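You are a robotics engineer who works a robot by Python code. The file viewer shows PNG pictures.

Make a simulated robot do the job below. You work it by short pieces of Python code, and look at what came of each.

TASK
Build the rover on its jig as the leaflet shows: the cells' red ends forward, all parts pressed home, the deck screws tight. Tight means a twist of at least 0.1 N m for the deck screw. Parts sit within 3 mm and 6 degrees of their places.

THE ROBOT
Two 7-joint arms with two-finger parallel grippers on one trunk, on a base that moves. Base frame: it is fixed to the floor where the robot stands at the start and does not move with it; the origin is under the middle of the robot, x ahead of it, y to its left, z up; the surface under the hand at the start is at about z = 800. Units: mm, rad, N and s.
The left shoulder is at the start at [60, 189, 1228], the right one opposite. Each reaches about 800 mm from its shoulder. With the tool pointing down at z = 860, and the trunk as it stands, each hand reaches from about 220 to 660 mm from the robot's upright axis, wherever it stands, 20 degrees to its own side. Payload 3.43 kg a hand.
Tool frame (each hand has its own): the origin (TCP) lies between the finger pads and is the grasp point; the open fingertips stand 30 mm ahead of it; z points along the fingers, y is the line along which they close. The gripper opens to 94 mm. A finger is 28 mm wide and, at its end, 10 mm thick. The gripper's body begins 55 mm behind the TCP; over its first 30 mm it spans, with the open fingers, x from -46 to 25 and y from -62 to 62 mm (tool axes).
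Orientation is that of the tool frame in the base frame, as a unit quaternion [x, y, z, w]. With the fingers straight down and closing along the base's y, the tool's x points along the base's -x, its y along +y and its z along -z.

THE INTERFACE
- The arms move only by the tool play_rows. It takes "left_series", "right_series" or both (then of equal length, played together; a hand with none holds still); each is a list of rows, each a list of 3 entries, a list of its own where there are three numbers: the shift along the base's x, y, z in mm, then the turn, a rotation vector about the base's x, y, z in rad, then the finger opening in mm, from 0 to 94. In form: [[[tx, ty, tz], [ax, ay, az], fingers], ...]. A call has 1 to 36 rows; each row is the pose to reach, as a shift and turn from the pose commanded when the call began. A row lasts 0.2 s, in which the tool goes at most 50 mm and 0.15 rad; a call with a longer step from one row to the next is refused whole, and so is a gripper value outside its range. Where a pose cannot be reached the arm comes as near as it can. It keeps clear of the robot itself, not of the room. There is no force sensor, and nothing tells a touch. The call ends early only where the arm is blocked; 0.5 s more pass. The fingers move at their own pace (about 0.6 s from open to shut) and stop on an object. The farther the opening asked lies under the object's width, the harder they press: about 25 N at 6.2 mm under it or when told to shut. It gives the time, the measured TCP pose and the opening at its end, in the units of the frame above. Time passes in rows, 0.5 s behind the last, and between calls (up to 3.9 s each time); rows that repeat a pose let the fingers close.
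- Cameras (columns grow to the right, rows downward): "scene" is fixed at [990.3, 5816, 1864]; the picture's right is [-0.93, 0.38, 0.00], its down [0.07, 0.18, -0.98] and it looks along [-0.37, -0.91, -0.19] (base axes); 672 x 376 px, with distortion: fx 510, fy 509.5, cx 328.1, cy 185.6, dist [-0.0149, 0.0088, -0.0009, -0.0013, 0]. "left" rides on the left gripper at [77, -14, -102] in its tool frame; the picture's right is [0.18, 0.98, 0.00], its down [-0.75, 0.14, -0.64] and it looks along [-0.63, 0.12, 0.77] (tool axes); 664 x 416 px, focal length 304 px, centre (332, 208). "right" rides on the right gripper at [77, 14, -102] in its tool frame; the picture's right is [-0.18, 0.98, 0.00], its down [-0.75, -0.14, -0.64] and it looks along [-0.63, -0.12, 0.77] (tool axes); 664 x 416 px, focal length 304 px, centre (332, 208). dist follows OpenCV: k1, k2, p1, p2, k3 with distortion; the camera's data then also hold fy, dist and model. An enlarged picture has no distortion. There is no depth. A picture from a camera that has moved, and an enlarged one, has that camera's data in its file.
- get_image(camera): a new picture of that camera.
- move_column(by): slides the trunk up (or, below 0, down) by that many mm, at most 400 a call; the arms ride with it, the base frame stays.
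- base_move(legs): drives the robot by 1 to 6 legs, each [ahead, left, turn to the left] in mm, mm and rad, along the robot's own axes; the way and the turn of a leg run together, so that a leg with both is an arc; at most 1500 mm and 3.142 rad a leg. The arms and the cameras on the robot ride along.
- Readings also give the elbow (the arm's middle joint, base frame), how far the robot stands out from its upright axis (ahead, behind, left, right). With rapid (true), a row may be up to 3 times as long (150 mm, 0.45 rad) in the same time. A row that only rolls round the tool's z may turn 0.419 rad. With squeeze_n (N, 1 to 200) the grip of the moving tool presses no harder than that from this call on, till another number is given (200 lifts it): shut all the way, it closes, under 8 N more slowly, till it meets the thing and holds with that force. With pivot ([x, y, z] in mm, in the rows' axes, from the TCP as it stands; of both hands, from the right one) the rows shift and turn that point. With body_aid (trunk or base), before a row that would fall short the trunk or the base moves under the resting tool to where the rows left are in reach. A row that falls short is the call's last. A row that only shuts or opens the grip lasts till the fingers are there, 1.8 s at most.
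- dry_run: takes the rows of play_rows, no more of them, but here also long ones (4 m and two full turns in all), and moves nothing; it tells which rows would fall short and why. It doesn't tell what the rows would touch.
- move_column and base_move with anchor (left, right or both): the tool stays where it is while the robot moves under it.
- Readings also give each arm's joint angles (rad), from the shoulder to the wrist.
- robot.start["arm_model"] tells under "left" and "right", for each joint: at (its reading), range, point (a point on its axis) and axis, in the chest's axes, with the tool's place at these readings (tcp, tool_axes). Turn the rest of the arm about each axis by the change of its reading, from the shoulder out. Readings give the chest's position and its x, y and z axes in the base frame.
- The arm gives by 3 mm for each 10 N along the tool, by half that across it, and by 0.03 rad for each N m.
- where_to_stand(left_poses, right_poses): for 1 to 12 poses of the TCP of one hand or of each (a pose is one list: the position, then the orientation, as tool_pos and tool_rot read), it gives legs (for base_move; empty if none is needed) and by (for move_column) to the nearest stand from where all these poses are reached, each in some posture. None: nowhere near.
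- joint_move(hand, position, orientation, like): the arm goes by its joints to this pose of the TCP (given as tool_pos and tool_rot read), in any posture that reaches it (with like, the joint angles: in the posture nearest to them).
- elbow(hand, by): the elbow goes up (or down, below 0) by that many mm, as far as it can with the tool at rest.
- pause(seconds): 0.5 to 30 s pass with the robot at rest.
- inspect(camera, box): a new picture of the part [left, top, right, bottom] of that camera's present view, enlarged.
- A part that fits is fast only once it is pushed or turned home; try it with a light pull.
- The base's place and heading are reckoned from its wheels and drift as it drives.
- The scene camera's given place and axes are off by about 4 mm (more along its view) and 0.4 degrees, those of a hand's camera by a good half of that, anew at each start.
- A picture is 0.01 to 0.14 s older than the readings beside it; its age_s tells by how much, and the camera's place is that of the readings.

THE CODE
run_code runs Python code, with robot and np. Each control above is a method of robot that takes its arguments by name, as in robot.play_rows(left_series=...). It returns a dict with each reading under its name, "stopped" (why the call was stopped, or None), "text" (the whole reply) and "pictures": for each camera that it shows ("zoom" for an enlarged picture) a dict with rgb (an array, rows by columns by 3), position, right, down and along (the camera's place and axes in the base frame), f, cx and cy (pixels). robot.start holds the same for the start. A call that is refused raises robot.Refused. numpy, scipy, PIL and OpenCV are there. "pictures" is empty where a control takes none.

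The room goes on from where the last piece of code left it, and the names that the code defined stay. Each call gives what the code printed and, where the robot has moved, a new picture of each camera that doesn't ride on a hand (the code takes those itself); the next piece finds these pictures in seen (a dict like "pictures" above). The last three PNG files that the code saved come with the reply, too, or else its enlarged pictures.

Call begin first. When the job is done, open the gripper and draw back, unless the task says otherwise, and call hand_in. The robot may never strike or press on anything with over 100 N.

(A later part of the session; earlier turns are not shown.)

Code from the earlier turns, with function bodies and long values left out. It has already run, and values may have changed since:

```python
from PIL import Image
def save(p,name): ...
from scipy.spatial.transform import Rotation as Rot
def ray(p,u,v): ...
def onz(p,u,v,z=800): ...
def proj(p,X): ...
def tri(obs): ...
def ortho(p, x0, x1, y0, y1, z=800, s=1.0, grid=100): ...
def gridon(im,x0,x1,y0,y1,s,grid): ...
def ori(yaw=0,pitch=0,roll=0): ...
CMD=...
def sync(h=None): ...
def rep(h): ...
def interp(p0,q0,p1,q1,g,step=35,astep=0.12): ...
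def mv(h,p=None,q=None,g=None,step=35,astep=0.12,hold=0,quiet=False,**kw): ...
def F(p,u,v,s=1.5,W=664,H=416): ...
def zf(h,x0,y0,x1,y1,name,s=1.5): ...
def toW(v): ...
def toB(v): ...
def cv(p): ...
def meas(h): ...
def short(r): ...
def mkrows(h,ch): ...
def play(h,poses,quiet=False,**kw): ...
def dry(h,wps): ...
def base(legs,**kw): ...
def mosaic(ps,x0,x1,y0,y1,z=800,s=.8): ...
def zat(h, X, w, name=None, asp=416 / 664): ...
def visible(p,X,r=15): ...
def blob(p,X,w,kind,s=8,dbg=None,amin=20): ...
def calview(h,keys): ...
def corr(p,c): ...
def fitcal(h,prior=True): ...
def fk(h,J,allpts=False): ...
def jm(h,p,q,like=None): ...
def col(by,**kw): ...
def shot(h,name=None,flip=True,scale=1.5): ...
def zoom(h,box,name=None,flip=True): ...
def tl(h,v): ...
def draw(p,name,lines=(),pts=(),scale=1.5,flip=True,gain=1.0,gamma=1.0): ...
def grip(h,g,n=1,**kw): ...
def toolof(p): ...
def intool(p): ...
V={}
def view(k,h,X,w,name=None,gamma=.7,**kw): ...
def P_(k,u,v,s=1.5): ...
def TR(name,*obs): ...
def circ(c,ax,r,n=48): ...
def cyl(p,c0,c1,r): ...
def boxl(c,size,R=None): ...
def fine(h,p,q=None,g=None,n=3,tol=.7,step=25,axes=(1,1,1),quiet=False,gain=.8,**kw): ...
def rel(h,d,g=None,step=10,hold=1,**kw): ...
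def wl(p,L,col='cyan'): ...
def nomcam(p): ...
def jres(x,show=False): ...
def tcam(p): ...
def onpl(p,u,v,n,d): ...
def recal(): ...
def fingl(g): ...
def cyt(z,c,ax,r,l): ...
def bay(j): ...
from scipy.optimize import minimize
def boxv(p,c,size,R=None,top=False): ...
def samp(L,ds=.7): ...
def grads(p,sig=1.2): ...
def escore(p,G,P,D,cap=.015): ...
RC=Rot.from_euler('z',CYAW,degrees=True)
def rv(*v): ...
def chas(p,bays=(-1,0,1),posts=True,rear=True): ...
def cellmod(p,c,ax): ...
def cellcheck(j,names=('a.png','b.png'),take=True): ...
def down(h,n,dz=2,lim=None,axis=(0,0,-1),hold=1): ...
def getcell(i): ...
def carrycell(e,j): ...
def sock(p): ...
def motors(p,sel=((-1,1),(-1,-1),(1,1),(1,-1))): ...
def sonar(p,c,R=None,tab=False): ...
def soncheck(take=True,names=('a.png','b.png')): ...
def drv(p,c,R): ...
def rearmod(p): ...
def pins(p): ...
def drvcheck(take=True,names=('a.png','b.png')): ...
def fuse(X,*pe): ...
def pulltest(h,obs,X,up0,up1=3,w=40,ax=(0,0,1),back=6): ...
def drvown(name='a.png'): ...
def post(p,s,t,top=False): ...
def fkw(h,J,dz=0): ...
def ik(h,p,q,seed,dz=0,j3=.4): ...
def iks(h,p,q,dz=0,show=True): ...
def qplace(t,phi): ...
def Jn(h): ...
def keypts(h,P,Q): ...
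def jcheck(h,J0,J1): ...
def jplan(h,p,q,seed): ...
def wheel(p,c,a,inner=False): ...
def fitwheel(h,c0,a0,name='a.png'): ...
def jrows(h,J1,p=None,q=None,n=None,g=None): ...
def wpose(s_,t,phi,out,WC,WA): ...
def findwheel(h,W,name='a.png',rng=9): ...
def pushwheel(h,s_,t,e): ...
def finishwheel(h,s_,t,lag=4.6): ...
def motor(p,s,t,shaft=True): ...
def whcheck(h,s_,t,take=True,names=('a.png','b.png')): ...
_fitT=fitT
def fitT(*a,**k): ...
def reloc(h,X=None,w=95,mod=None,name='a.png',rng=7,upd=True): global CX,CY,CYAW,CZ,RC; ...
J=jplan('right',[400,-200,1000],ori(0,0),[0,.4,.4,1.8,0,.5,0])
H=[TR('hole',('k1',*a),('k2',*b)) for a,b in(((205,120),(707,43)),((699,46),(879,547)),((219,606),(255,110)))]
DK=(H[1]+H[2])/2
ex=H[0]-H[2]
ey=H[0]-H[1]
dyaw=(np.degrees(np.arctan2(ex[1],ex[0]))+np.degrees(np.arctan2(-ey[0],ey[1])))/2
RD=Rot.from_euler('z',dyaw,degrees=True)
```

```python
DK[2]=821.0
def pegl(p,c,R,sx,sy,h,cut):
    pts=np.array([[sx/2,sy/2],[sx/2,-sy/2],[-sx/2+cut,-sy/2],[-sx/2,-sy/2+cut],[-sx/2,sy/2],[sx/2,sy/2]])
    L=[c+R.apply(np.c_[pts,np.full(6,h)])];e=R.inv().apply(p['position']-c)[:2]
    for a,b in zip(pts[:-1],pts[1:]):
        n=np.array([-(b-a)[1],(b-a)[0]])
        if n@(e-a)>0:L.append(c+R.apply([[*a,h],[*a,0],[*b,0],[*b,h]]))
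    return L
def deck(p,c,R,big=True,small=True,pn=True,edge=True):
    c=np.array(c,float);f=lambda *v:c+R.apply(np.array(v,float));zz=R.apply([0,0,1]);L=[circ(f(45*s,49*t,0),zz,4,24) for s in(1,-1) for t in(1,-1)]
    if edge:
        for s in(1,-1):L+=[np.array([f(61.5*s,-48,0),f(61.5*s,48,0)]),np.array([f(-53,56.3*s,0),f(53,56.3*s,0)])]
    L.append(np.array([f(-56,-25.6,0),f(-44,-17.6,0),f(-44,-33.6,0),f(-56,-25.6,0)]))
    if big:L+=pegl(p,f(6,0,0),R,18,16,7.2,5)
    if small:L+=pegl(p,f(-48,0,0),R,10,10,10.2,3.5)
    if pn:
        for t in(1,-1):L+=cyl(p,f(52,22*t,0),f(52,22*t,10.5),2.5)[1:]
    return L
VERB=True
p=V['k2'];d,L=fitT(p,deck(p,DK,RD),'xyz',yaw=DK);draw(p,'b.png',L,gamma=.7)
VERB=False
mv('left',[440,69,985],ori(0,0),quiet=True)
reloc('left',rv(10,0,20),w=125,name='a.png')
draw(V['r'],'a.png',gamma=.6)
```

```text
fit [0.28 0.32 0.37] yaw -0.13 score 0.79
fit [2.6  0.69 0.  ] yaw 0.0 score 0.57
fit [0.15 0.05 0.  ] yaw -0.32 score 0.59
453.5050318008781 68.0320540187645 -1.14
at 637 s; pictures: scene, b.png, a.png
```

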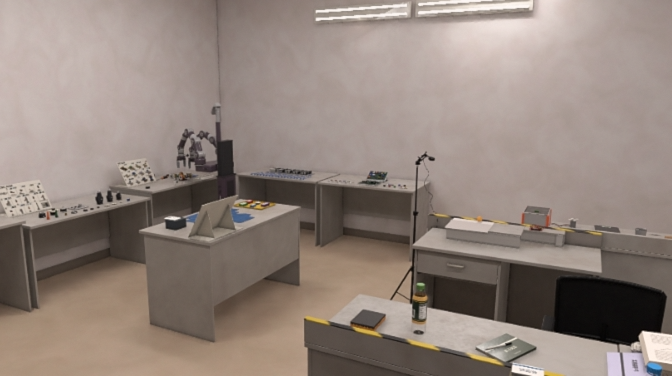

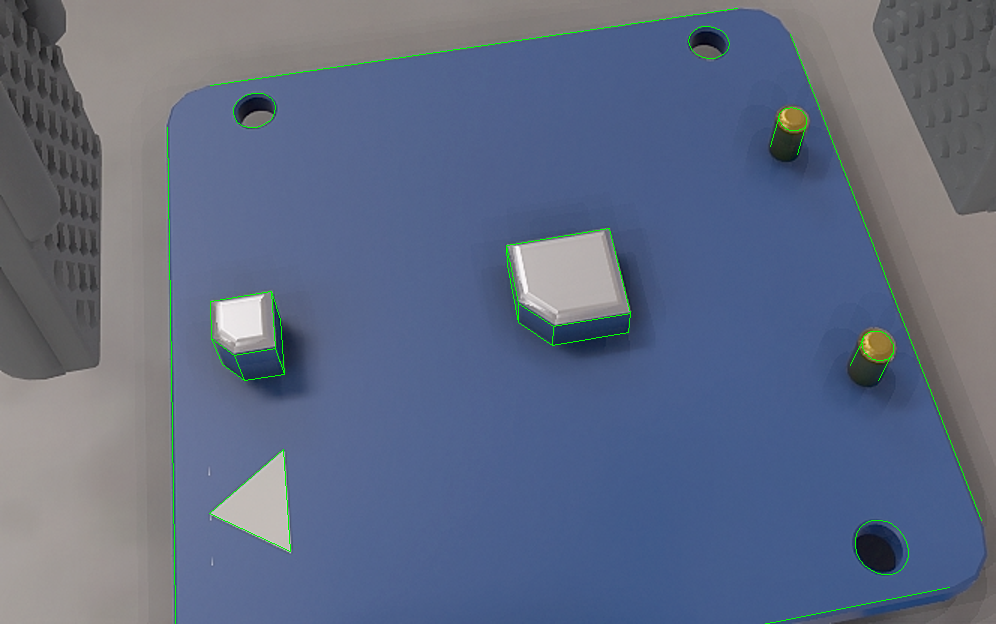

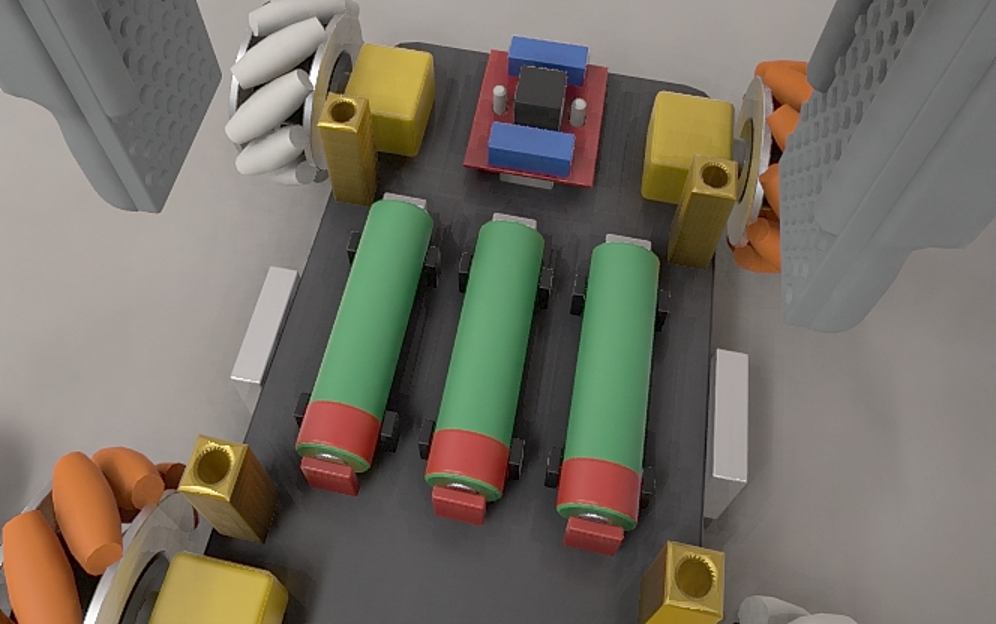

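```python
mv('left',[440,250,970],ori(-90,0),quiet=True)
mv('left',[450,235,925],ori(-90,34))
mv('right',[DK[0]+5,DK[1],900],ori(dyaw,0),g=28,quiet=True)
fine('right',[DK[0]+5,DK[1],868],ori(dyaw,0))
z=view('t','right',DK+[-15,0,0],75);d,L=_fitT(z,deck(z,DK,RD),'xyz',rng=3);P,Q=toolof(z);e=DK+d+[5,0,0]-P;print(e);draw(z,'b.png',L,gamma=.7)
rel('right',[e[0]*.7,e[1]*.7,-12],step=5)
down('right',4,1.5,lim=1.6)
```

```text
left pos [449.  234.4 926.4] err [-1.  -0.6  1.4] rerr [ 0.002 -0.003  0.003] gap 94.0 J [0.387, 0.649, 0.403, 1.552, 0.709, 0.922, -2.512] t 642.5
right at [ 504.9 -163.1  868.5] e [-0.7 -0.3  0.5] re [0.    0.    0.002] off [-0.8 -0.1  0.1] it 2 gap 27.8 J [-0.052, 0.77, 0.368, 1.452, 0.0, 0.55, 0.065]
fit [-0.55 -0.38  0.62] yaw 0.0 score 0.59
[  0.446  -0.291 -46.876]
right pos [ 506.1 -164.1  856. ] err [ 0.9 -1.  -0.1] rerr [ 0.001 -0.002  0.002] gap 27.8 J [-0.051, 0.798, 0.375, 1.436, 0.0, 0.531, 0.063] t 649.0
 cmd [ 505.2 -163.1  854.6] at [ 506.4 -163.5  854.4] err [ 1.2 -0.4 -0.2] lag -0.2 rerr [0.    0.    0.002] gap 27.8
 cmd [ 505.2 -163.1  853.1] at [ 505.  -164.   853.8] err [-0.2 -0.9  0.7] lag 0.7 rerr [0.    0.    0.002] gap 27.8
 cmd [ 505.2 -163.1  851.6] at [ 506.4 -164.   849.9] err [ 1.2 -0.9 -1.7] lag -1.7 rerr [0.    0.    0.002] gap 27.8
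 cmd [ 505.2 -163.1  850.1] at [ 506.  -163.5  850.1] err [ 0.8 -0.4  0. ] lag 0.0 rerr [0.    0.    0.002] gap 27.8
at 651 s; pictures: scene, b.png
```

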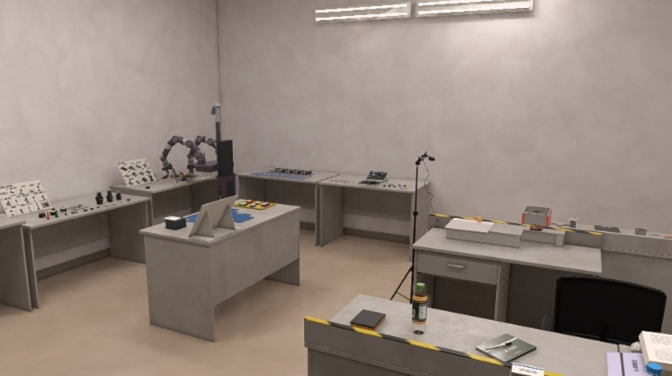

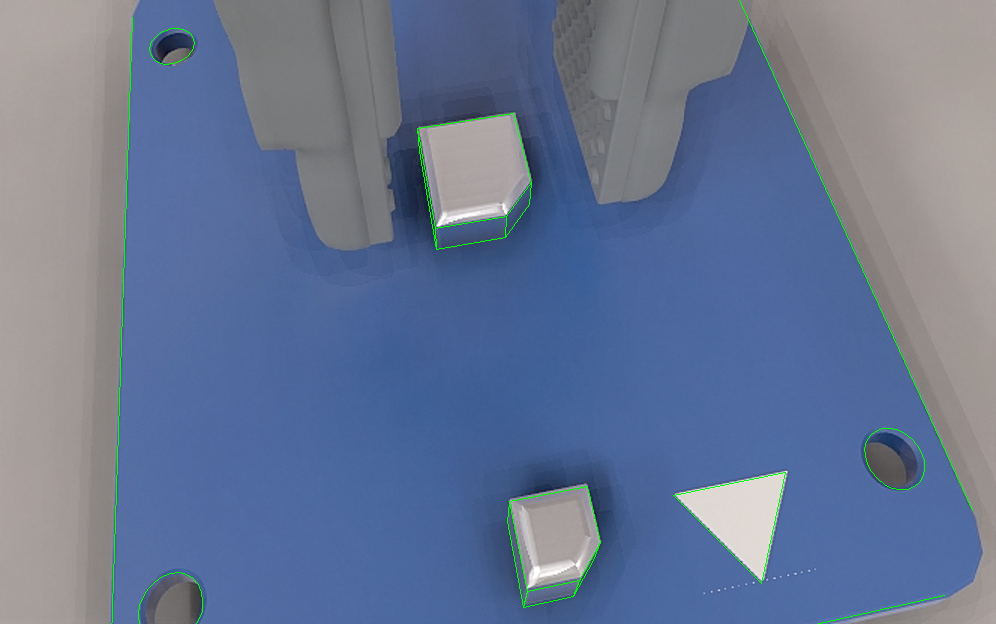

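```python
rel('right',[0,0,.6],quiet=True);grip('right',0,2)
rel('right',[0,0,25],step=5);rel('right',[0,0,70],step=15)
def fit6(p,model,c,R,sig=1.1):
    G=grads(p,sig)
    def mk(x): return c+x[:3],Rot.from_rotvec(x[3:]/40)*R
    def f(x):
        P,D=samp(model(p,*mk(x)),1.2);return -escore(p,G,P[None],D[None])[0]
    x=np.zeros(6)
    for s in(.6,.25):
        r=minimize(f,x,method='Nelder-Mead',options={'initial_simplex':np.vstack([x,x+s*np.eye(6)]),'xatol':.03,'fatol':3e-4,'maxfev':400});x=r.x
    print('fit6',x[:3].round(2),np.degrees(x[3:]/40).round(2),round(-r.fun,2));return mk(x)
z=view('t','right',tl('right',[20,0,30]),80);t=tcam(z);t['rgb']=z['rgb']
Rt=ori(0,0).inv();c0=np.array([5.,0,29.5]);d,L=_fitT(t,deck(t,c0,Rt,big=False,pn=False),'xyz',rng=3)
DTc,DTR=fit6(t,lambda p,c,R:deck(p,c,R,big=False,pn=False),c0+d,Rt);print(DTc);draw(t,'a.png',deck(t,DTc,DTR),gamma=.7)
view('t','left',tl('right',[0,0,30]),90,'b.png')
```

```text
right pos [ 505.9 -163.5  850. ] err [ 0.7 -0.3 -0.7] rerr [-0.002 -0.001  0.002] gap 15.4 J [-0.051, 0.812, 0.377, 1.428, -0.003, 0.524, 0.066] t 652.5
right pos [ 504.3 -162.8  874.5] err [-0.9  0.3 -1.2] rerr [-0.002 -0.001  0.002] gap 15.4 J [-0.051, 0.749, 0.368, 1.463, -0.002, 0.56, 0.065] t 653.9
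right pos [ 506.8 -163.2  945. ] err [ 1.6 -0.1 -0.7] rerr [-0.002 -0.001  0.002] gap 15.4 J [-0.052, 0.616, 0.312, 1.504, -0.002, 0.707, 0.065] t 655.3
fit [-0.   -0.11 -0.25] yaw 0.0 score 0.67
fit6 [-0.08 -0.25  0.37] [-0.17  0.72  0.38] 0.71
[ 4.917 -0.359 29.614]
at 655 s; pictures: scene, a.png, b.png
```

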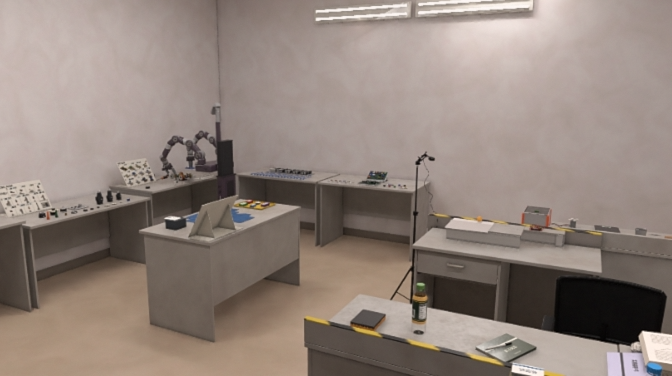

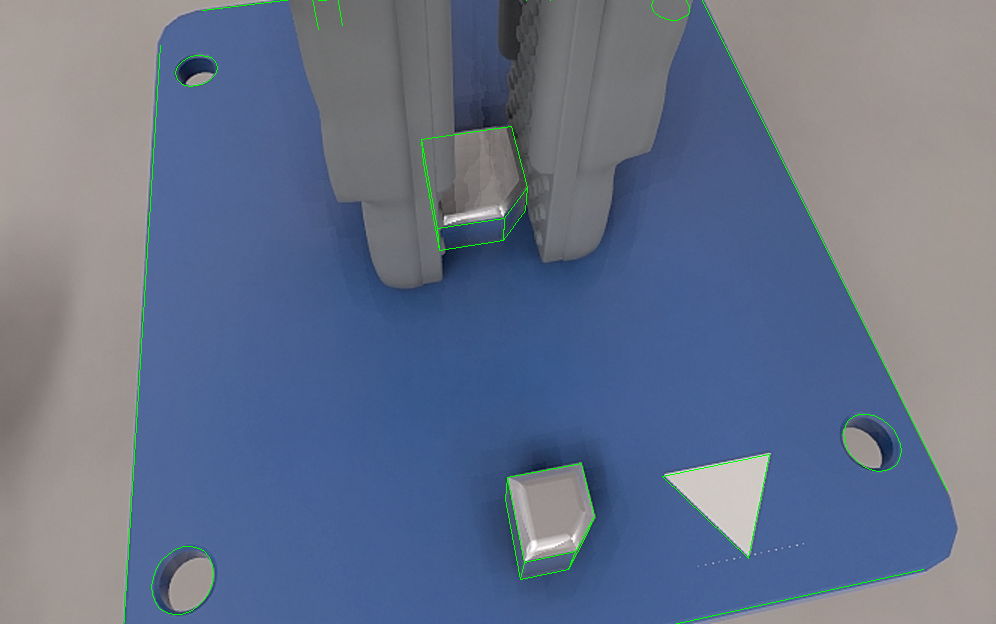

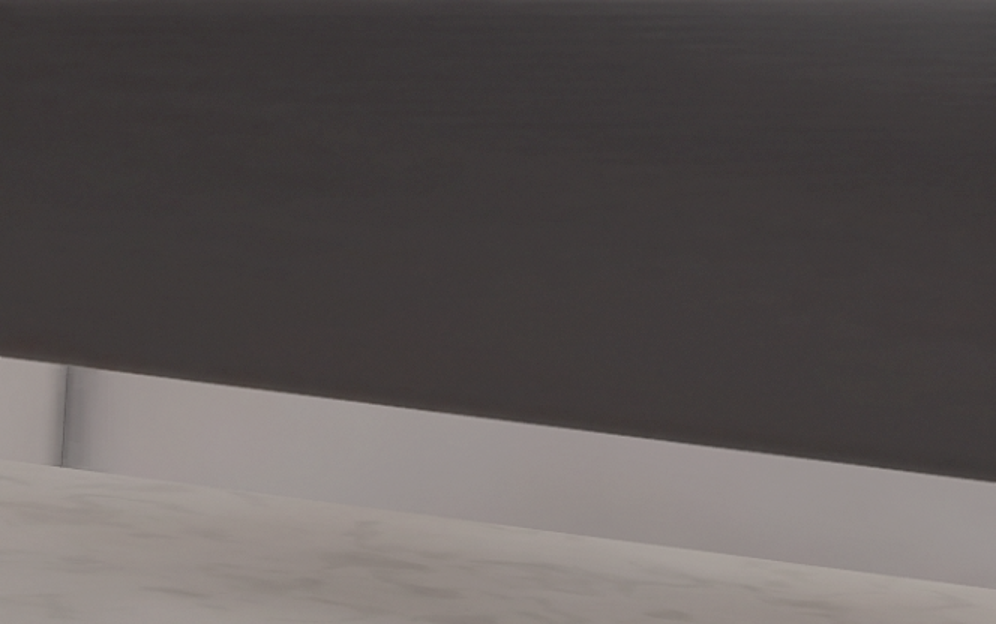

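```python
DH=44.5
def deckpose(dz,off=(0,0,0),dy=0):
    Q=Rot.from_euler('z',dy,degrees=True)*RC*DTR.inv();return rv(0,0,DH+dz)+off-Q.apply(DTc),Q
p,q=deckpose(30)
mv('right',p+[0,-1,0],q,quiet=True)
p,q=deckpose(9)
fine('right',p+[0,-1,0],q,step=8)
za=view('a','right',rv(-35,0,40),75);zb=view('b','left',rv(0,45,35),70)
P,Q=toolof(za)
PO=lambda p:sum([post(p,s,t) for s in(1,-1) for t in(1,-1)],[])
draw(za,'a.png',PO(za)+sonar(za,rv(-94,0,21),RC)+motor(za,-1,1)+motor(za,-1,-1)+[(l,'cyan') for l in deck(za,P+Q.apply(DTc),Q*DTR)],gamma=.6)
draw(zb,'b.png',PO(zb)+[(l,'cyan') for l in deck(zb,P+Q.apply(DTc),Q*DTR)],gamma=.6)
```

```text
right at [456.8  66.  923.4] e [-1.3 -1.4 -1.4] re [-0.002  0.004  0.001] off [-1.1 -0.2 -0.4] it 2 gap 15.4 J [-0.574, 0.73, 0.3, 1.377, -0.012, 0.728, 0.606]
at 660 s; pictures: scene, a.png, b.png
```

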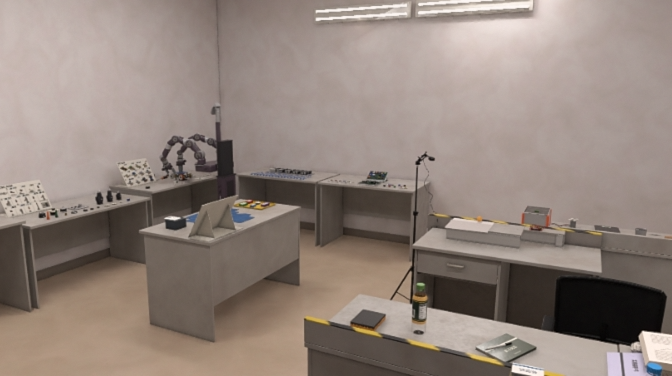

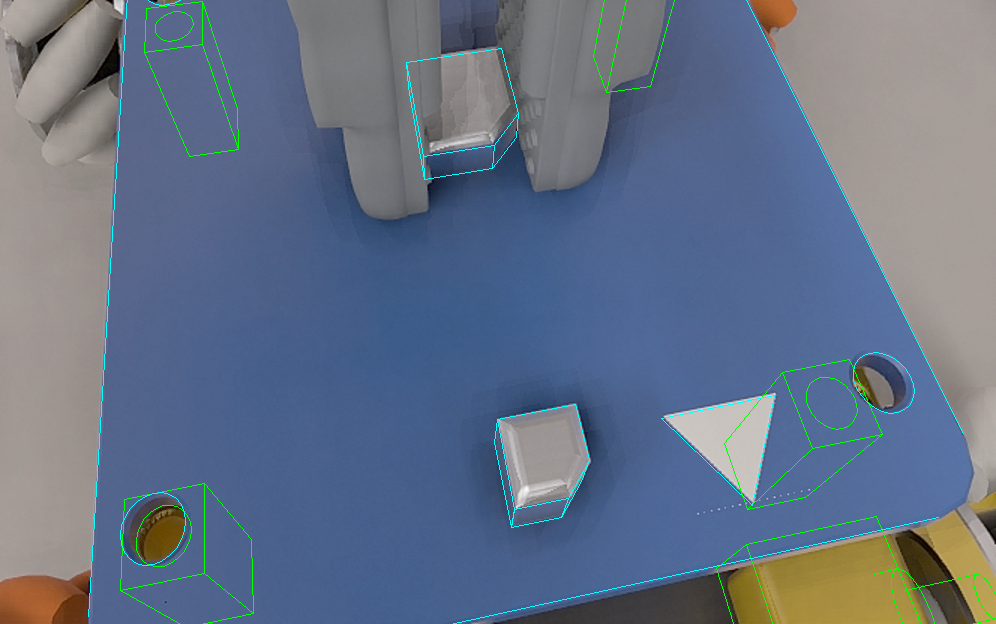

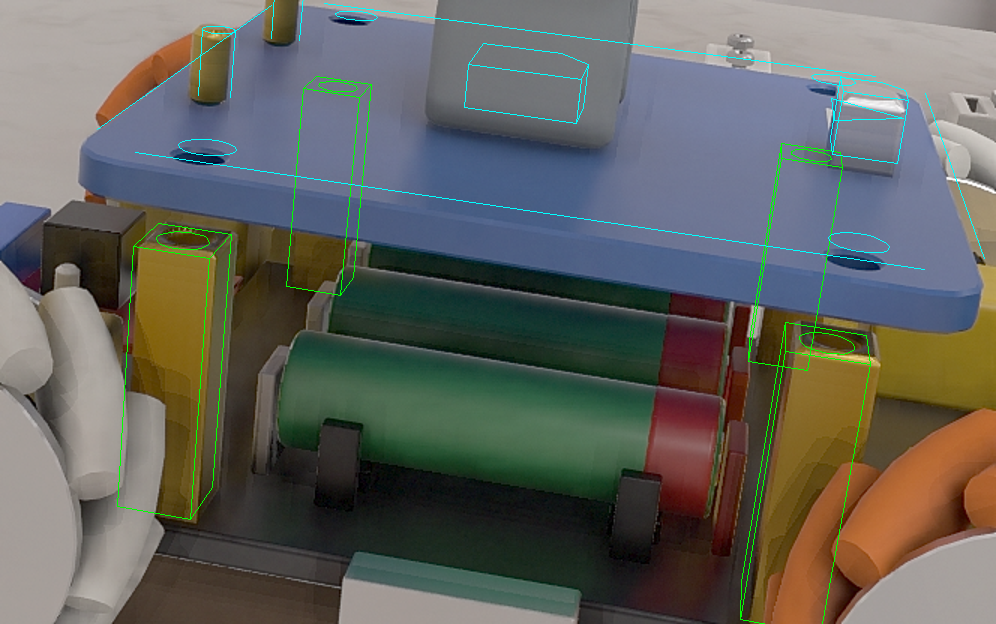

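```python
rel('right',[0,0,-4.5],step=3,hold=2)
def holeviews(h,sel,w=11,name='a.png',lines=True):
    ims=[]
    for s_,t in sel:
        P,Q=meas('right');X=P+Q.apply(DTc)+(Q*DTR).apply([45*s_,49*t,-2]) if HELD else rv(45*s_,49*t,43)
        z=view('h%d%d'%(s_,t),h,X,w);ims.append(np.array(draw(z,None,gamma=.6,scale=1)))
    Image.fromarray(np.hstack(ims)).save(name)
HELD=True
holeviews('right',[(-1,1),(-1,-1)])
zb=view('b','left',rv(0,45,35),70,'b.png')
```

```text
right pos [457.6  67.  919.7] err [ 0.6 -0.2 -0.2] rerr [-0.002  0.004  0.001] gap 15.4 J [-0.572, 0.737, 0.302, 1.374, -0.014, 0.723, 0.604] t 661.0
at 661 s; pictures: scene, a.png, b.png
```

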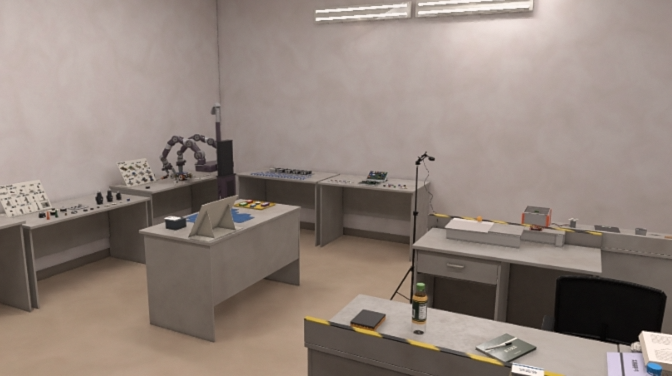

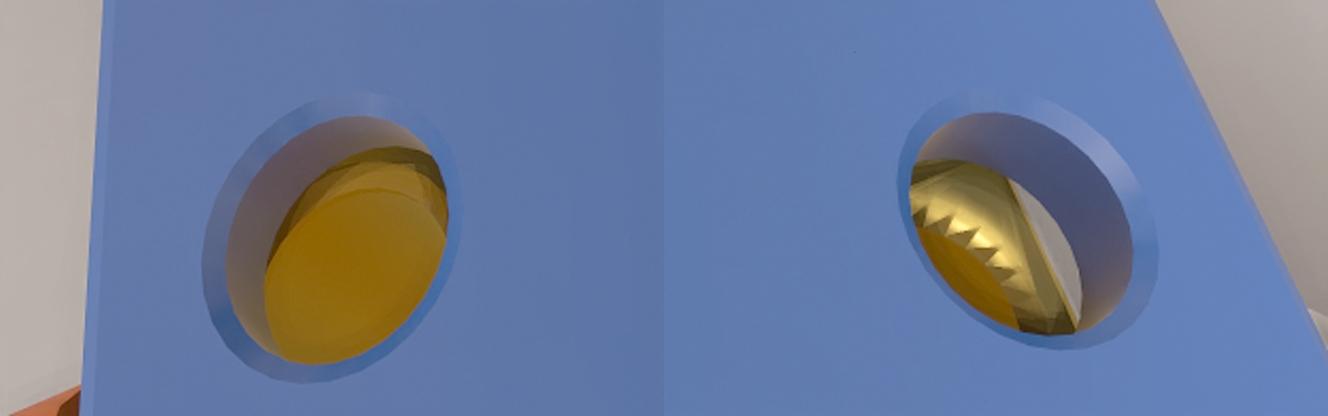

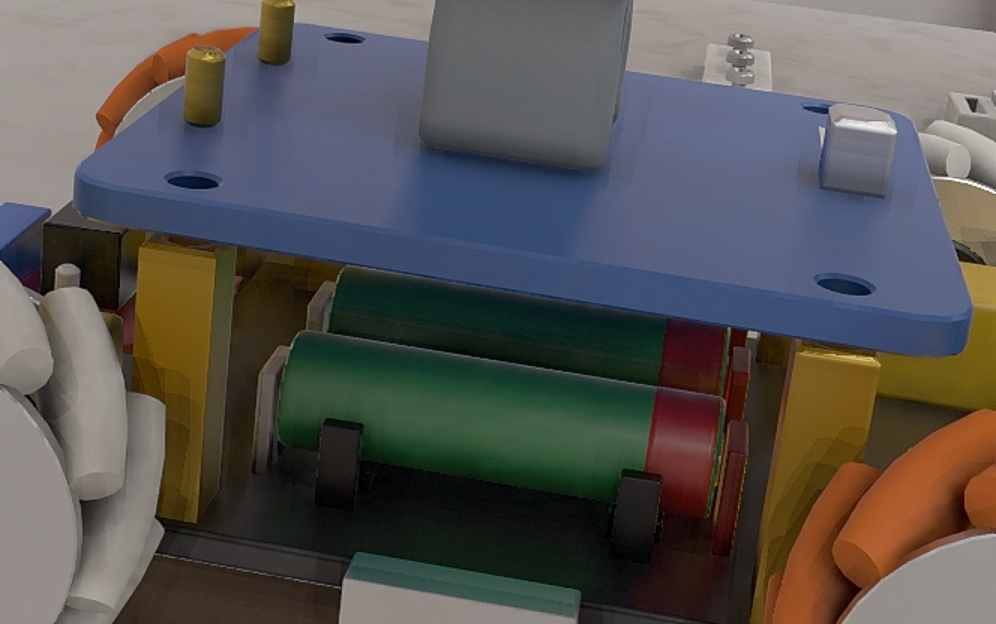

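```python
down('right',5,1.2,lim=1.5)
def holefit(h,sel,name='a.png',w=9,th=5.0,fit=True):
    ims=[];out=[]
    for s_,t in sel:
        if HELD: P,Q=meas('right');R=Q*DTR;X=P+Q.apply(DTc)+R.apply([45*s_,49*t,0])
        else: R=RC;X=rv(45*s_,49*t,45)
        z=view('h%d%d'%(s_,t),h,X-[0,0,2],w);zz=R.apply([0,0,1])
        d,L=fitT(z,[circ(X,zz,4.2),circ(X-.7*zz,zz,3.5)],'xy',rng=3);X=X+d
        L+=[(circ(X-th*zz,zz,3.5),'cyan'),(circ(X-(th+.8)*zz,zz,3.25),'magenta')]+[(l,'red') for l in boxl(X-(th+.5)*zz,[11,11,0],R)[:1]]
        ims.append(np.array(draw(z,None,L,gamma=.6,scale=1)));out.append(X)
    Image.fromarray(np.hstack(ims)).save(name);return out
o=holefit('right',[(-1,1),(-1,-1)])
zb=view('b','left',rv(0,45,35),70)
d,L1=_fitT(zb,post(zb,1,1)+post(zb,-1,1)+chas(zb,(1,),False),'xz',rng=3);c=rv(0,0,45)+d
e,L2=_fitT(zb,deck(zb,c,RC,big=False),'xz',rng=3);draw(zb,'b.png',L1+[(l,'cyan') for l in L2],gamma=.6)
```

```text
cmd [457.   67.2 918.7] at [457.2  68.1 918.9] err [0.2 0.9 0.2] lag 0.2 rerr [-0.002  0.004  0.001] gap 15.4
 cmd [457.   67.2 917.5] at [456.7  66.3 918.3] err [-0.3 -0.9  0.8] lag 0.8 rerr [0.001 0.007 0.001] gap 15.4
 cmd [457.   67.2 916.3] at [456.3  66.7 918.1] err [-0.7 -0.6  1.8] lag 1.8 rerr [-0.003  0.006 -0.   ] gap 15.4
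fit [-1.28  0.    0.04] yaw 0.0 score 0.56
fit [-0.11  0.    2.09] yaw 0.0 score 0.75
at 663 s; pictures: scene, a.png, b.png
```

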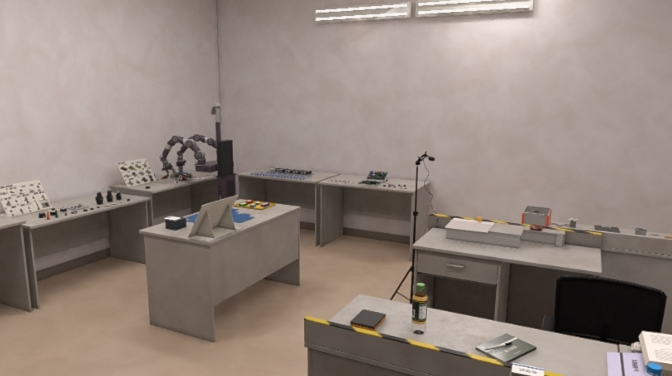

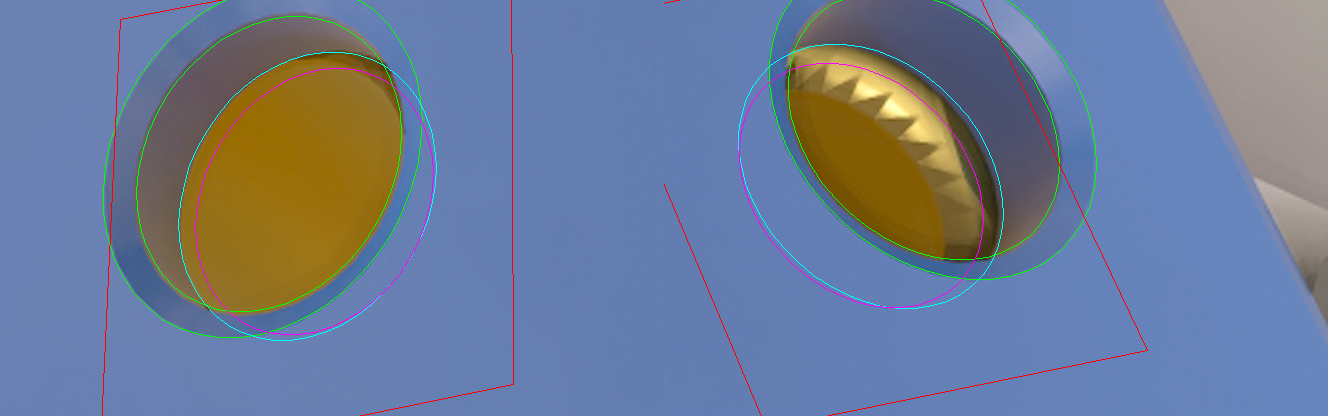

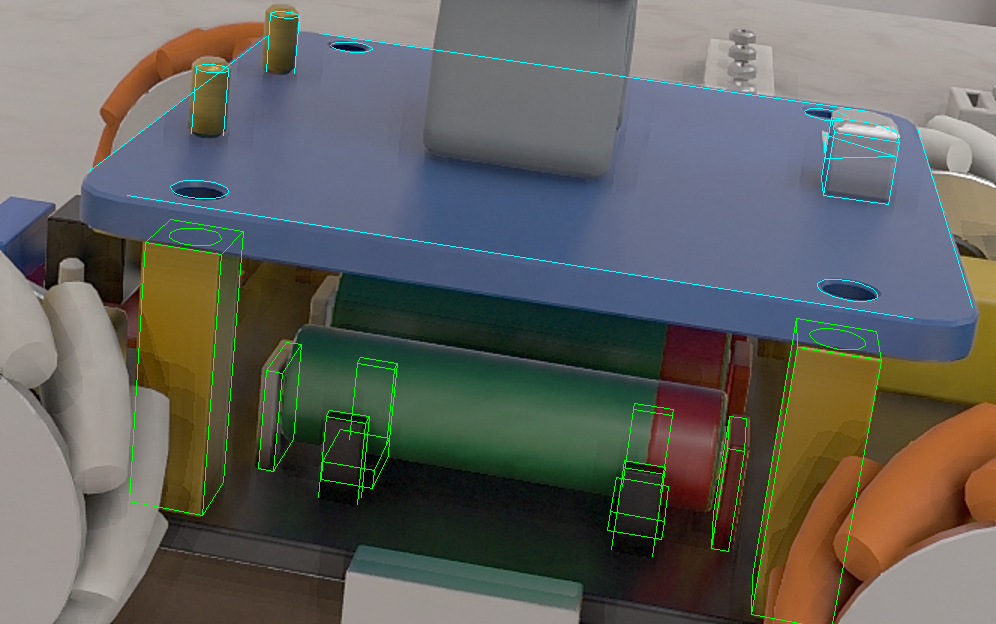

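```python
rel('right',[0,0,3],step=3,quiet=True)
mv('right',CMD['right'][0]+[0,.6,0],Rot.from_euler('z',-.25,degrees=True)*CMD['right'][1],hold=2)
rel('right',[0,0,-4],step=1.5,hold=2)
o=holefit('right',[(-1,1),(-1,-1)],th=6,w=10)
```

```text
right pos [455.   67.  918.7] err [-2.  -0.8 -0.6] rerr [-0.004  0.003  0.004] gap 15.4 J [-0.576, 0.737, 0.305, 1.375, -0.014, 0.719, 0.607] t 663.9
right pos [457.3  68.8 917.5] err [0.3 1.  2.2] rerr [-0.002  0.004  0.004] gap 15.4 J [-0.574, 0.745, 0.302, 1.365, -0.01, 0.721, 0.604] t 665.0
at 665 s; pictures: scene, a.png
```

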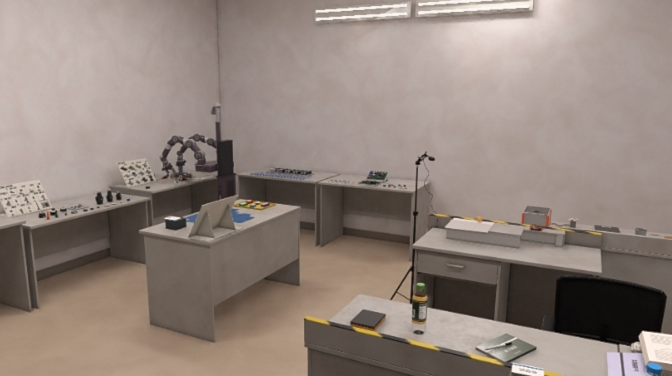

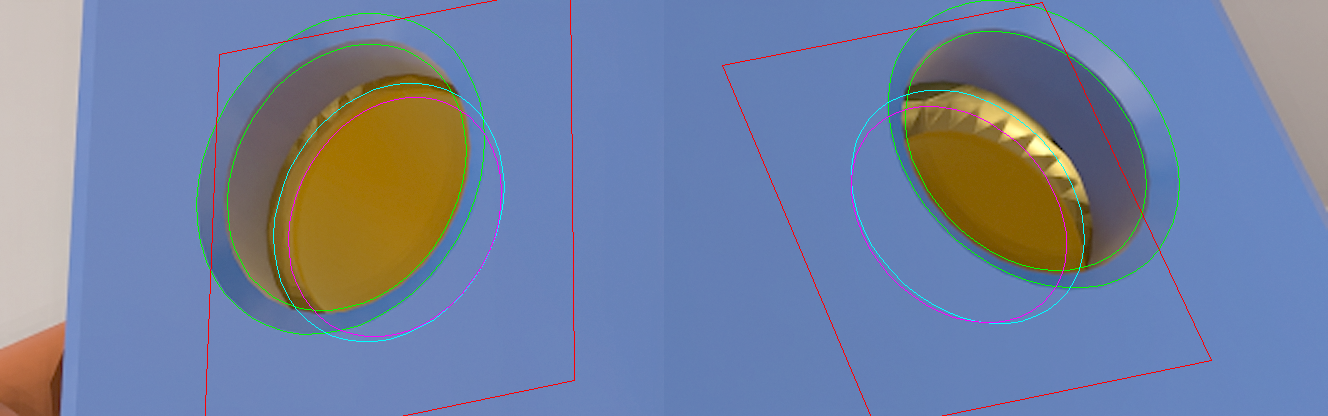

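```python
rel('right',[0,0,3.5],step=3,quiet=True)
mv('right',CMD['right'][0]+[-.3,0,0],Rot.from_euler('z',-.35,degrees=True)*CMD['right'][1],hold=2)
rel('right',[0,0,-3.5],step=1.5,hold=2)
o=holefit('right',[(-1,1),(-1,-1)],th=5.5,w=10)
```

```text
right pos [457.5  67.9 918.1] err [ 0.8  0.1 -0.7] rerr [ 0.     0.005 -0.001] gap 15.4 J [-0.576, 0.74, 0.304, 1.37, -0.014, 0.717, 0.623] t 666.4
right pos [457.9  67.8 919.9] err [ 1.2 -0.   4.6] rerr [-0.001  0.006 -0.001] gap 15.4 J [-0.574, 0.744, 0.304, 1.367, -0.012, 0.719, 0.62] t 667.5
at 668 s; pictures: scene, a.png
```

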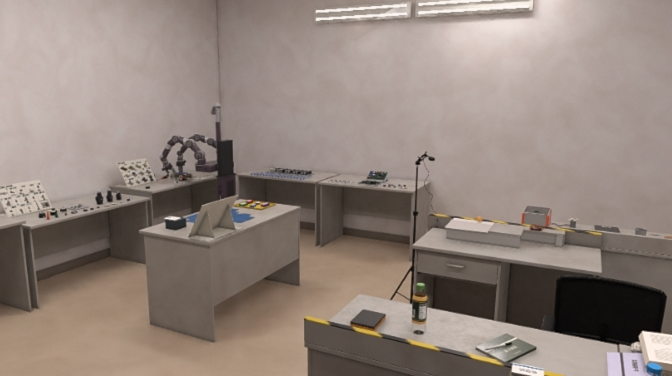

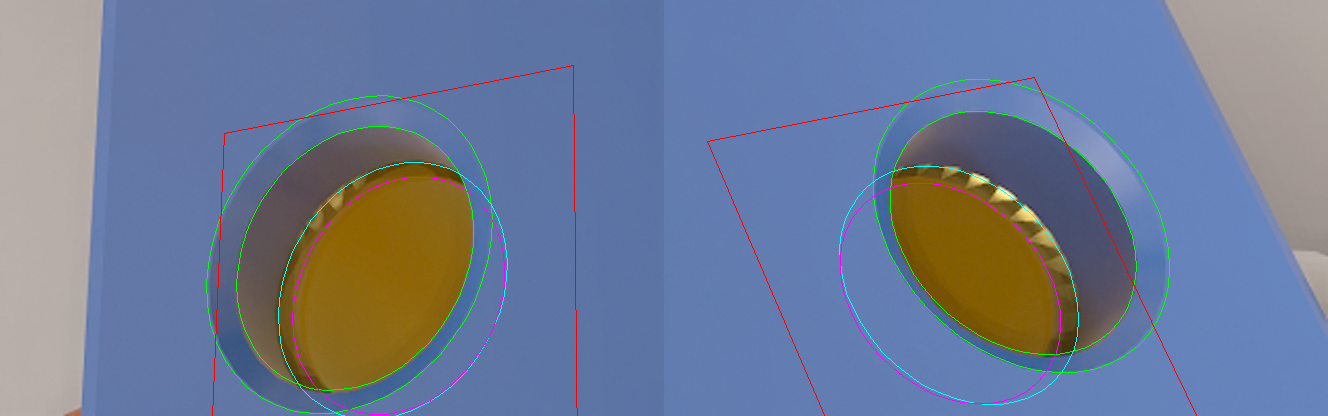

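```python
rel('right',[0,0,1.8],quiet=True)
grip('right',22,2,quiet=True)
rel('right',[0,0,40],step=5,quiet=True)
HELD=False
mv('right',[505,60,965],ori(-30,0),g=94)
o=holefit('right',[(1,1),(1,-1)],th=5.5,w=10);print(o)
mv('right',[440,-200,960],ori(0,0),quiet=True)
mv('right',[400,-343,900],ori(0,0))
view('r1','right',[412,-343,815],75,'b.png')
mv('right',[410,-375,880],ori(90,15))
view('r2','right',[412,-360,815],45,'c.png')
```

```text
right pos [505.3  59.8 964.8] err [ 0.3 -0.2 -0.2] rerr [-0.002 -0.     0.005] gap 94.1 J [-0.506, 0.806, 0.195, 1.199, -0.002, 0.937, 1.037] t 672.5
[array([498.634, 115.022, 886.6  ]), array([496.645,  15.314, 886.6  ])]
right pos [ 399.9 -343.5  898.9] err [-0.1 -0.5 -1.1] rerr [0.001 0.003 0.002] gap 94.1 J [0.438, 0.494, 0.506, 1.724, 0.003, 0.417, -0.433] t 676.3
right pos [ 409.5 -375.8  878.7] err [-0.5 -0.8 -1.3] rerr [-0.001 -0.002 -0.003] gap 94.1 J [0.613, 0.632, 0.565, 1.424, 0.34, 0.695, -2.454] t 680.2
at 680 s; pictures: scene, a.png, b.png, c.png
```

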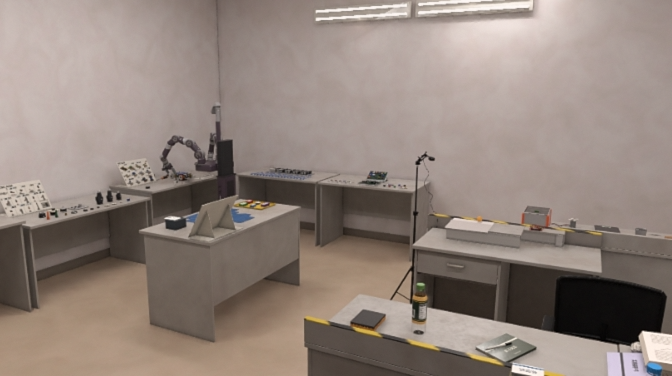

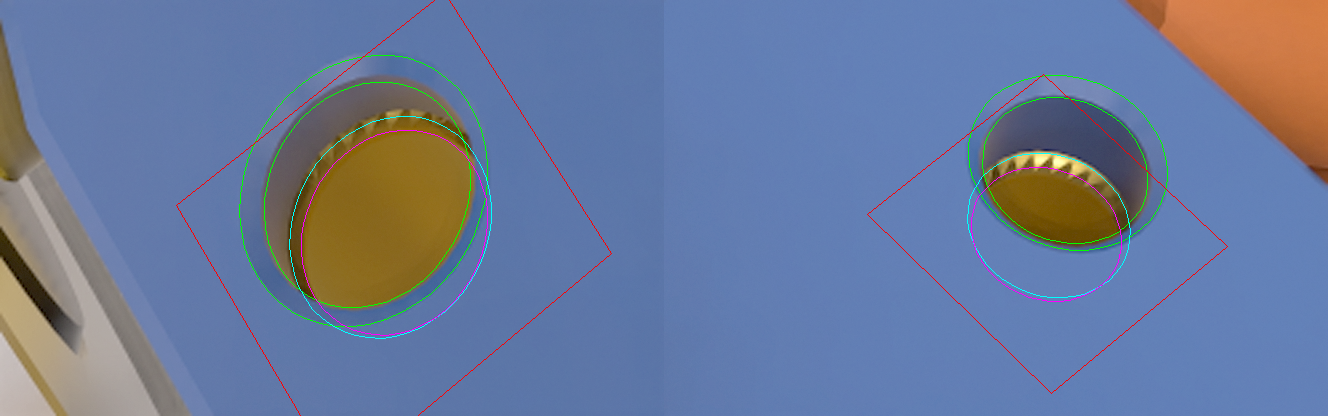

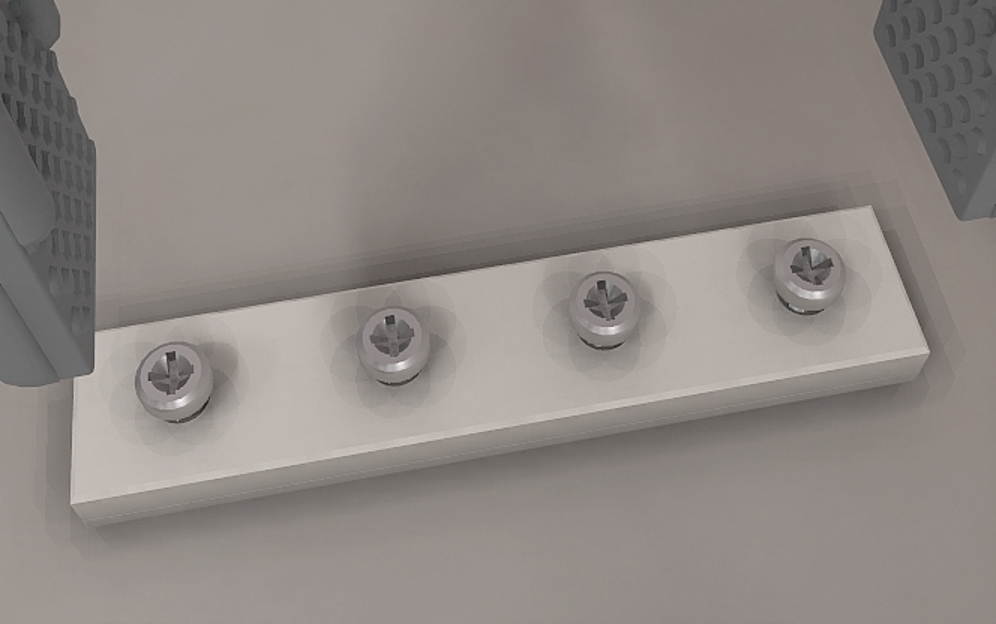

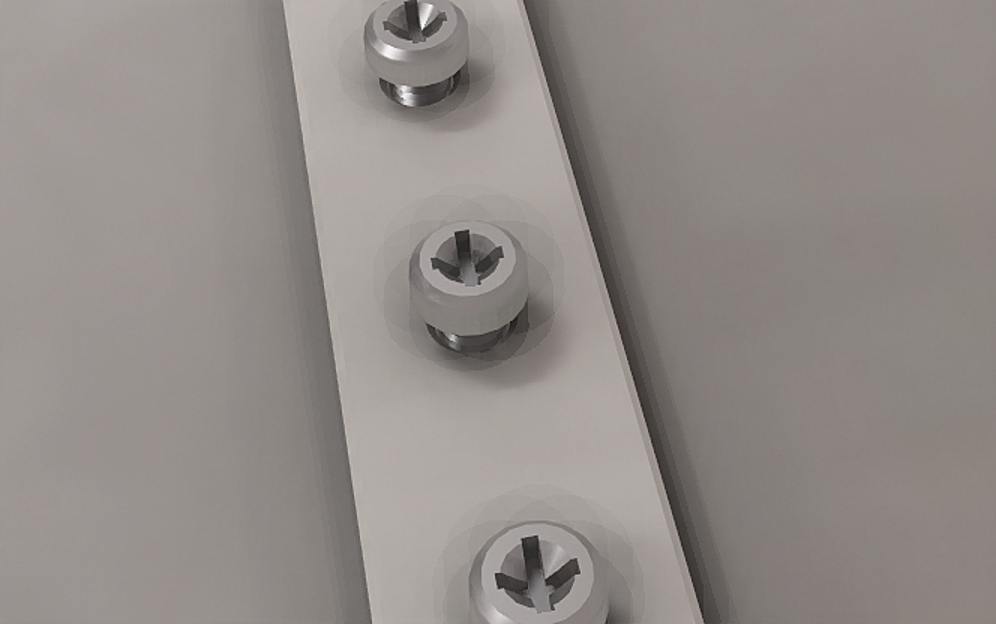

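```python
S3=TR('s3',('r1',605,296),('r2',466,259));TR('s4',('r1',811,263),('r2',537,572));TR('s2',('r1',392,332),('r2',415,18))
def head(p,c,zz=np.array([0,0,1.]),side=True):
    c=np.array(c,float);L=[circ(c,zz,4.3,24)]
    C=circ(c-1.2*zz,zz,5.45,32);C2=circ(c-4.9*zz,zz,5.45,32)
    for a,b,a2,b2 in zip(C[:-1],C[1:],C2[:-1],C2[1:]):
        if (a-(c-1.2*zz))@(p['position']-a)>0:L.append(np.array([a2,b2]))
        else:L.append(np.array([a,b]))
    return L+cyl(p,c-1.2*zz,c-4.9*zz,5.45)[2:]
SC=[onz(*P_('r1',u,v),S3[2]) for u,v in((171,372),(392,332),(605,296),(811,263))];print(np.round(SC,1))
print('rack top',onpl(*P_('r2',330,325),[1,0,0],onz(*P_('r1',500,430),810)[0]))
mv('right',[SC[0][0],SC[0][1],890],ori(0,0),g=22,quiet=True)
fine('right',[SC[0][0],SC[0][1],S3[2]+36],ori(0,0))
z=view('t','right',SC[0],22);d,L=_fitT(z,head(z,SC[0]),'xy',rng=3);P,Q=toolof(z);print(Q.inv().apply(SC[0]+d-P));draw(z,'a.png',L,gamma=.7)
draw(V['r2'],'b.png',head(V['r2'],S3),gamma=.7)
```

```text
s3 [ 409.3 -358.5  820.7] [0.32, 0.32]
s4 [ 409.  -390.1  820.7] [0.47, 0.47]
s2 [ 409.6 -326.8  821.1] [0.58, 0.58]
[[ 409.  -295.2  820.7]
 [ 409.1 -326.9  820.7]
 [ 408.9 -358.6  820.7]
 [ 408.4 -390.2  820.7]]
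rack top [ 396.126 -399.296  864.731]
right at [ 409.1 -295.6  856.8] e [ 0.2 -0.4  0.1] re [ 0.003 -0.001 -0.   ] off [-1.1 -0.5 -0.8] it 1 gap 21.9 J [0.309, 0.585, 0.548, 1.707, 0.017, 0.3, -0.319]
fit [0.58 1.58 0.  ] yaw 0.0 score 0.68
[ 0.123  1.109 36.516]
at 685 s; pictures: scene, a.png, b.png
```

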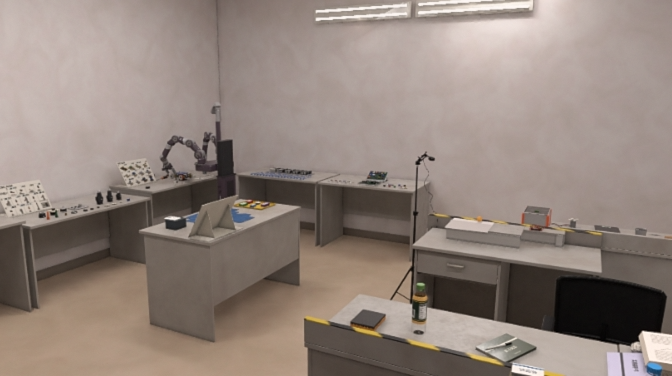

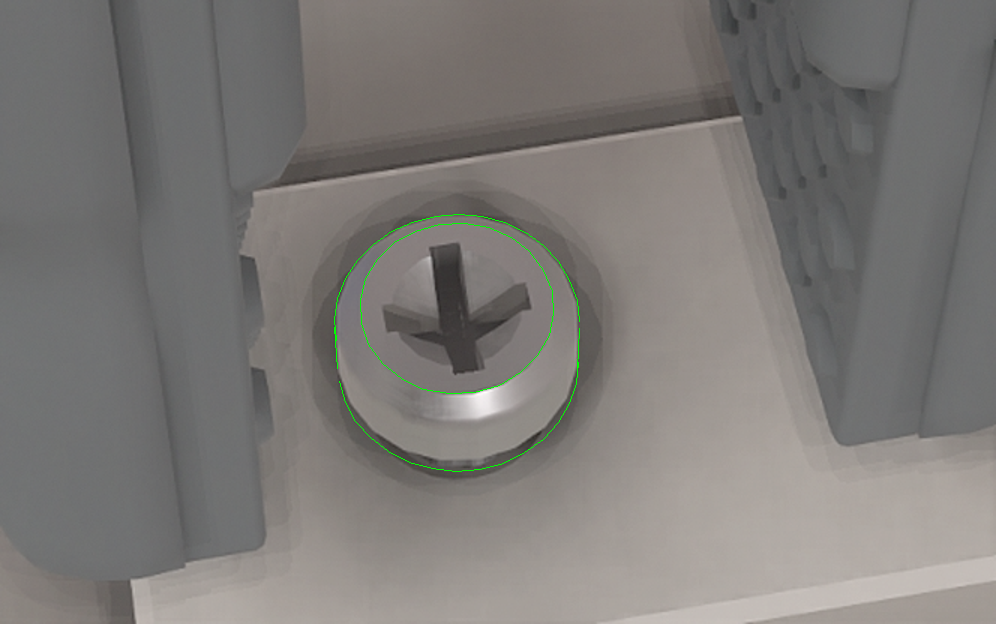

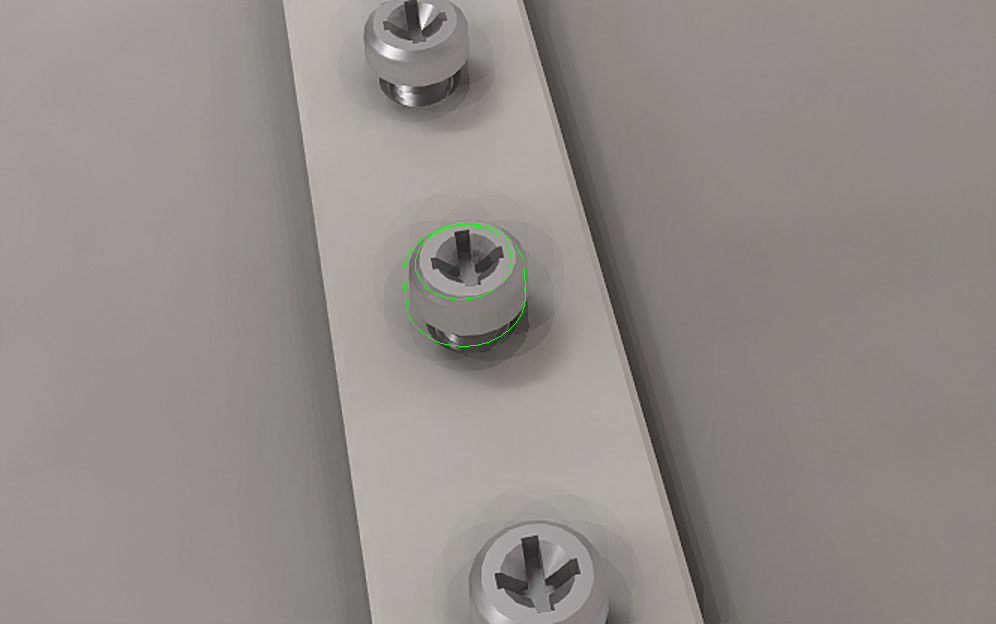

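```python
def head(p,c,zz=np.array([0,0,1.])):
    c=np.array(c,float);L=[circ(c,zz,4.3,24)]
    C=circ(c-1.2*zz,zz,5.45,32);C2=circ(c-4.0*zz,zz,5.45,32)
    for a,b,a2,b2 in zip(C[:-1],C[1:],C2[:-1],C2[1:]):
        if (a-(c-1.2*zz))@(p['position']-a)>0:L.append(np.array([a2,b2]))
        else:L.append(np.array([a,b]))
    return L+cyl(p,c-1.2*zz,c-4.0*zz,5.45)[2:]
rel('right',[-.1,1.1,-12.3],step=4,hold=2)
grip('right',0,2)
rel('right',[0,0,20],step=4);rel('right',[0,0,20],step=10,quiet=True)
z=view('t','right',tl('right',[0,0,28]),20);t=tcam(z);t['rgb']=z['rgb'];up=np.array([0,0,-1.]);c0=np.array([0,0,24.]);d,L=_fitT(t,head(t,c0,up),'xyz',rng=3);print(c0+d);draw(t,'a.png',L,gamma=.7)
mv('right',[420,-150,945],ori(0,0),quiet=True)
mv('right',[408,18,945],ori(0,0),quiet=True)
mv('right',[408,18,935],ori(90,0))
view('b','left',tl('right',[0,0,35]),25,'b.png')
```

```text
right pos [ 407.9 -294.7  844.8] err [ 0.1 -0.   1.2] rerr [0.003 0.002 0.006] gap 21.9 J [0.307, 0.614, 0.56, 1.693, 0.017, 0.272, -0.319] t 686.1
right pos [ 406.5 -294.9  845.1] err [-1.3 -0.3  1.5] rerr [0.003 0.002 0.006] gap 9.6 J [0.307, 0.614, 0.562, 1.693, 0.016, 0.271, -0.318] t 687.1
right pos [ 407.  -294.5  863.8] err [-0.8  0.1  0.2] rerr [0.003 0.002 0.006] gap 9.6 J [0.305, 0.562, 0.545, 1.721, 0.014, 0.312, -0.314] t 688.4
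fit [-1.98 -0.42  0.15] yaw 0.0 score 0.47
[-1.981 -0.415 24.153]
right pos [408.7  17.2 935.3] err [ 0.7 -0.8  0.3] rerr [ 0.001 -0.003  0.001] gap 9.6 J [-0.534, 0.496, 0.431, 1.637, -0.002, 0.572, -1.028] t 696.5
at 697 s; pictures: scene, a.png, b.png
```

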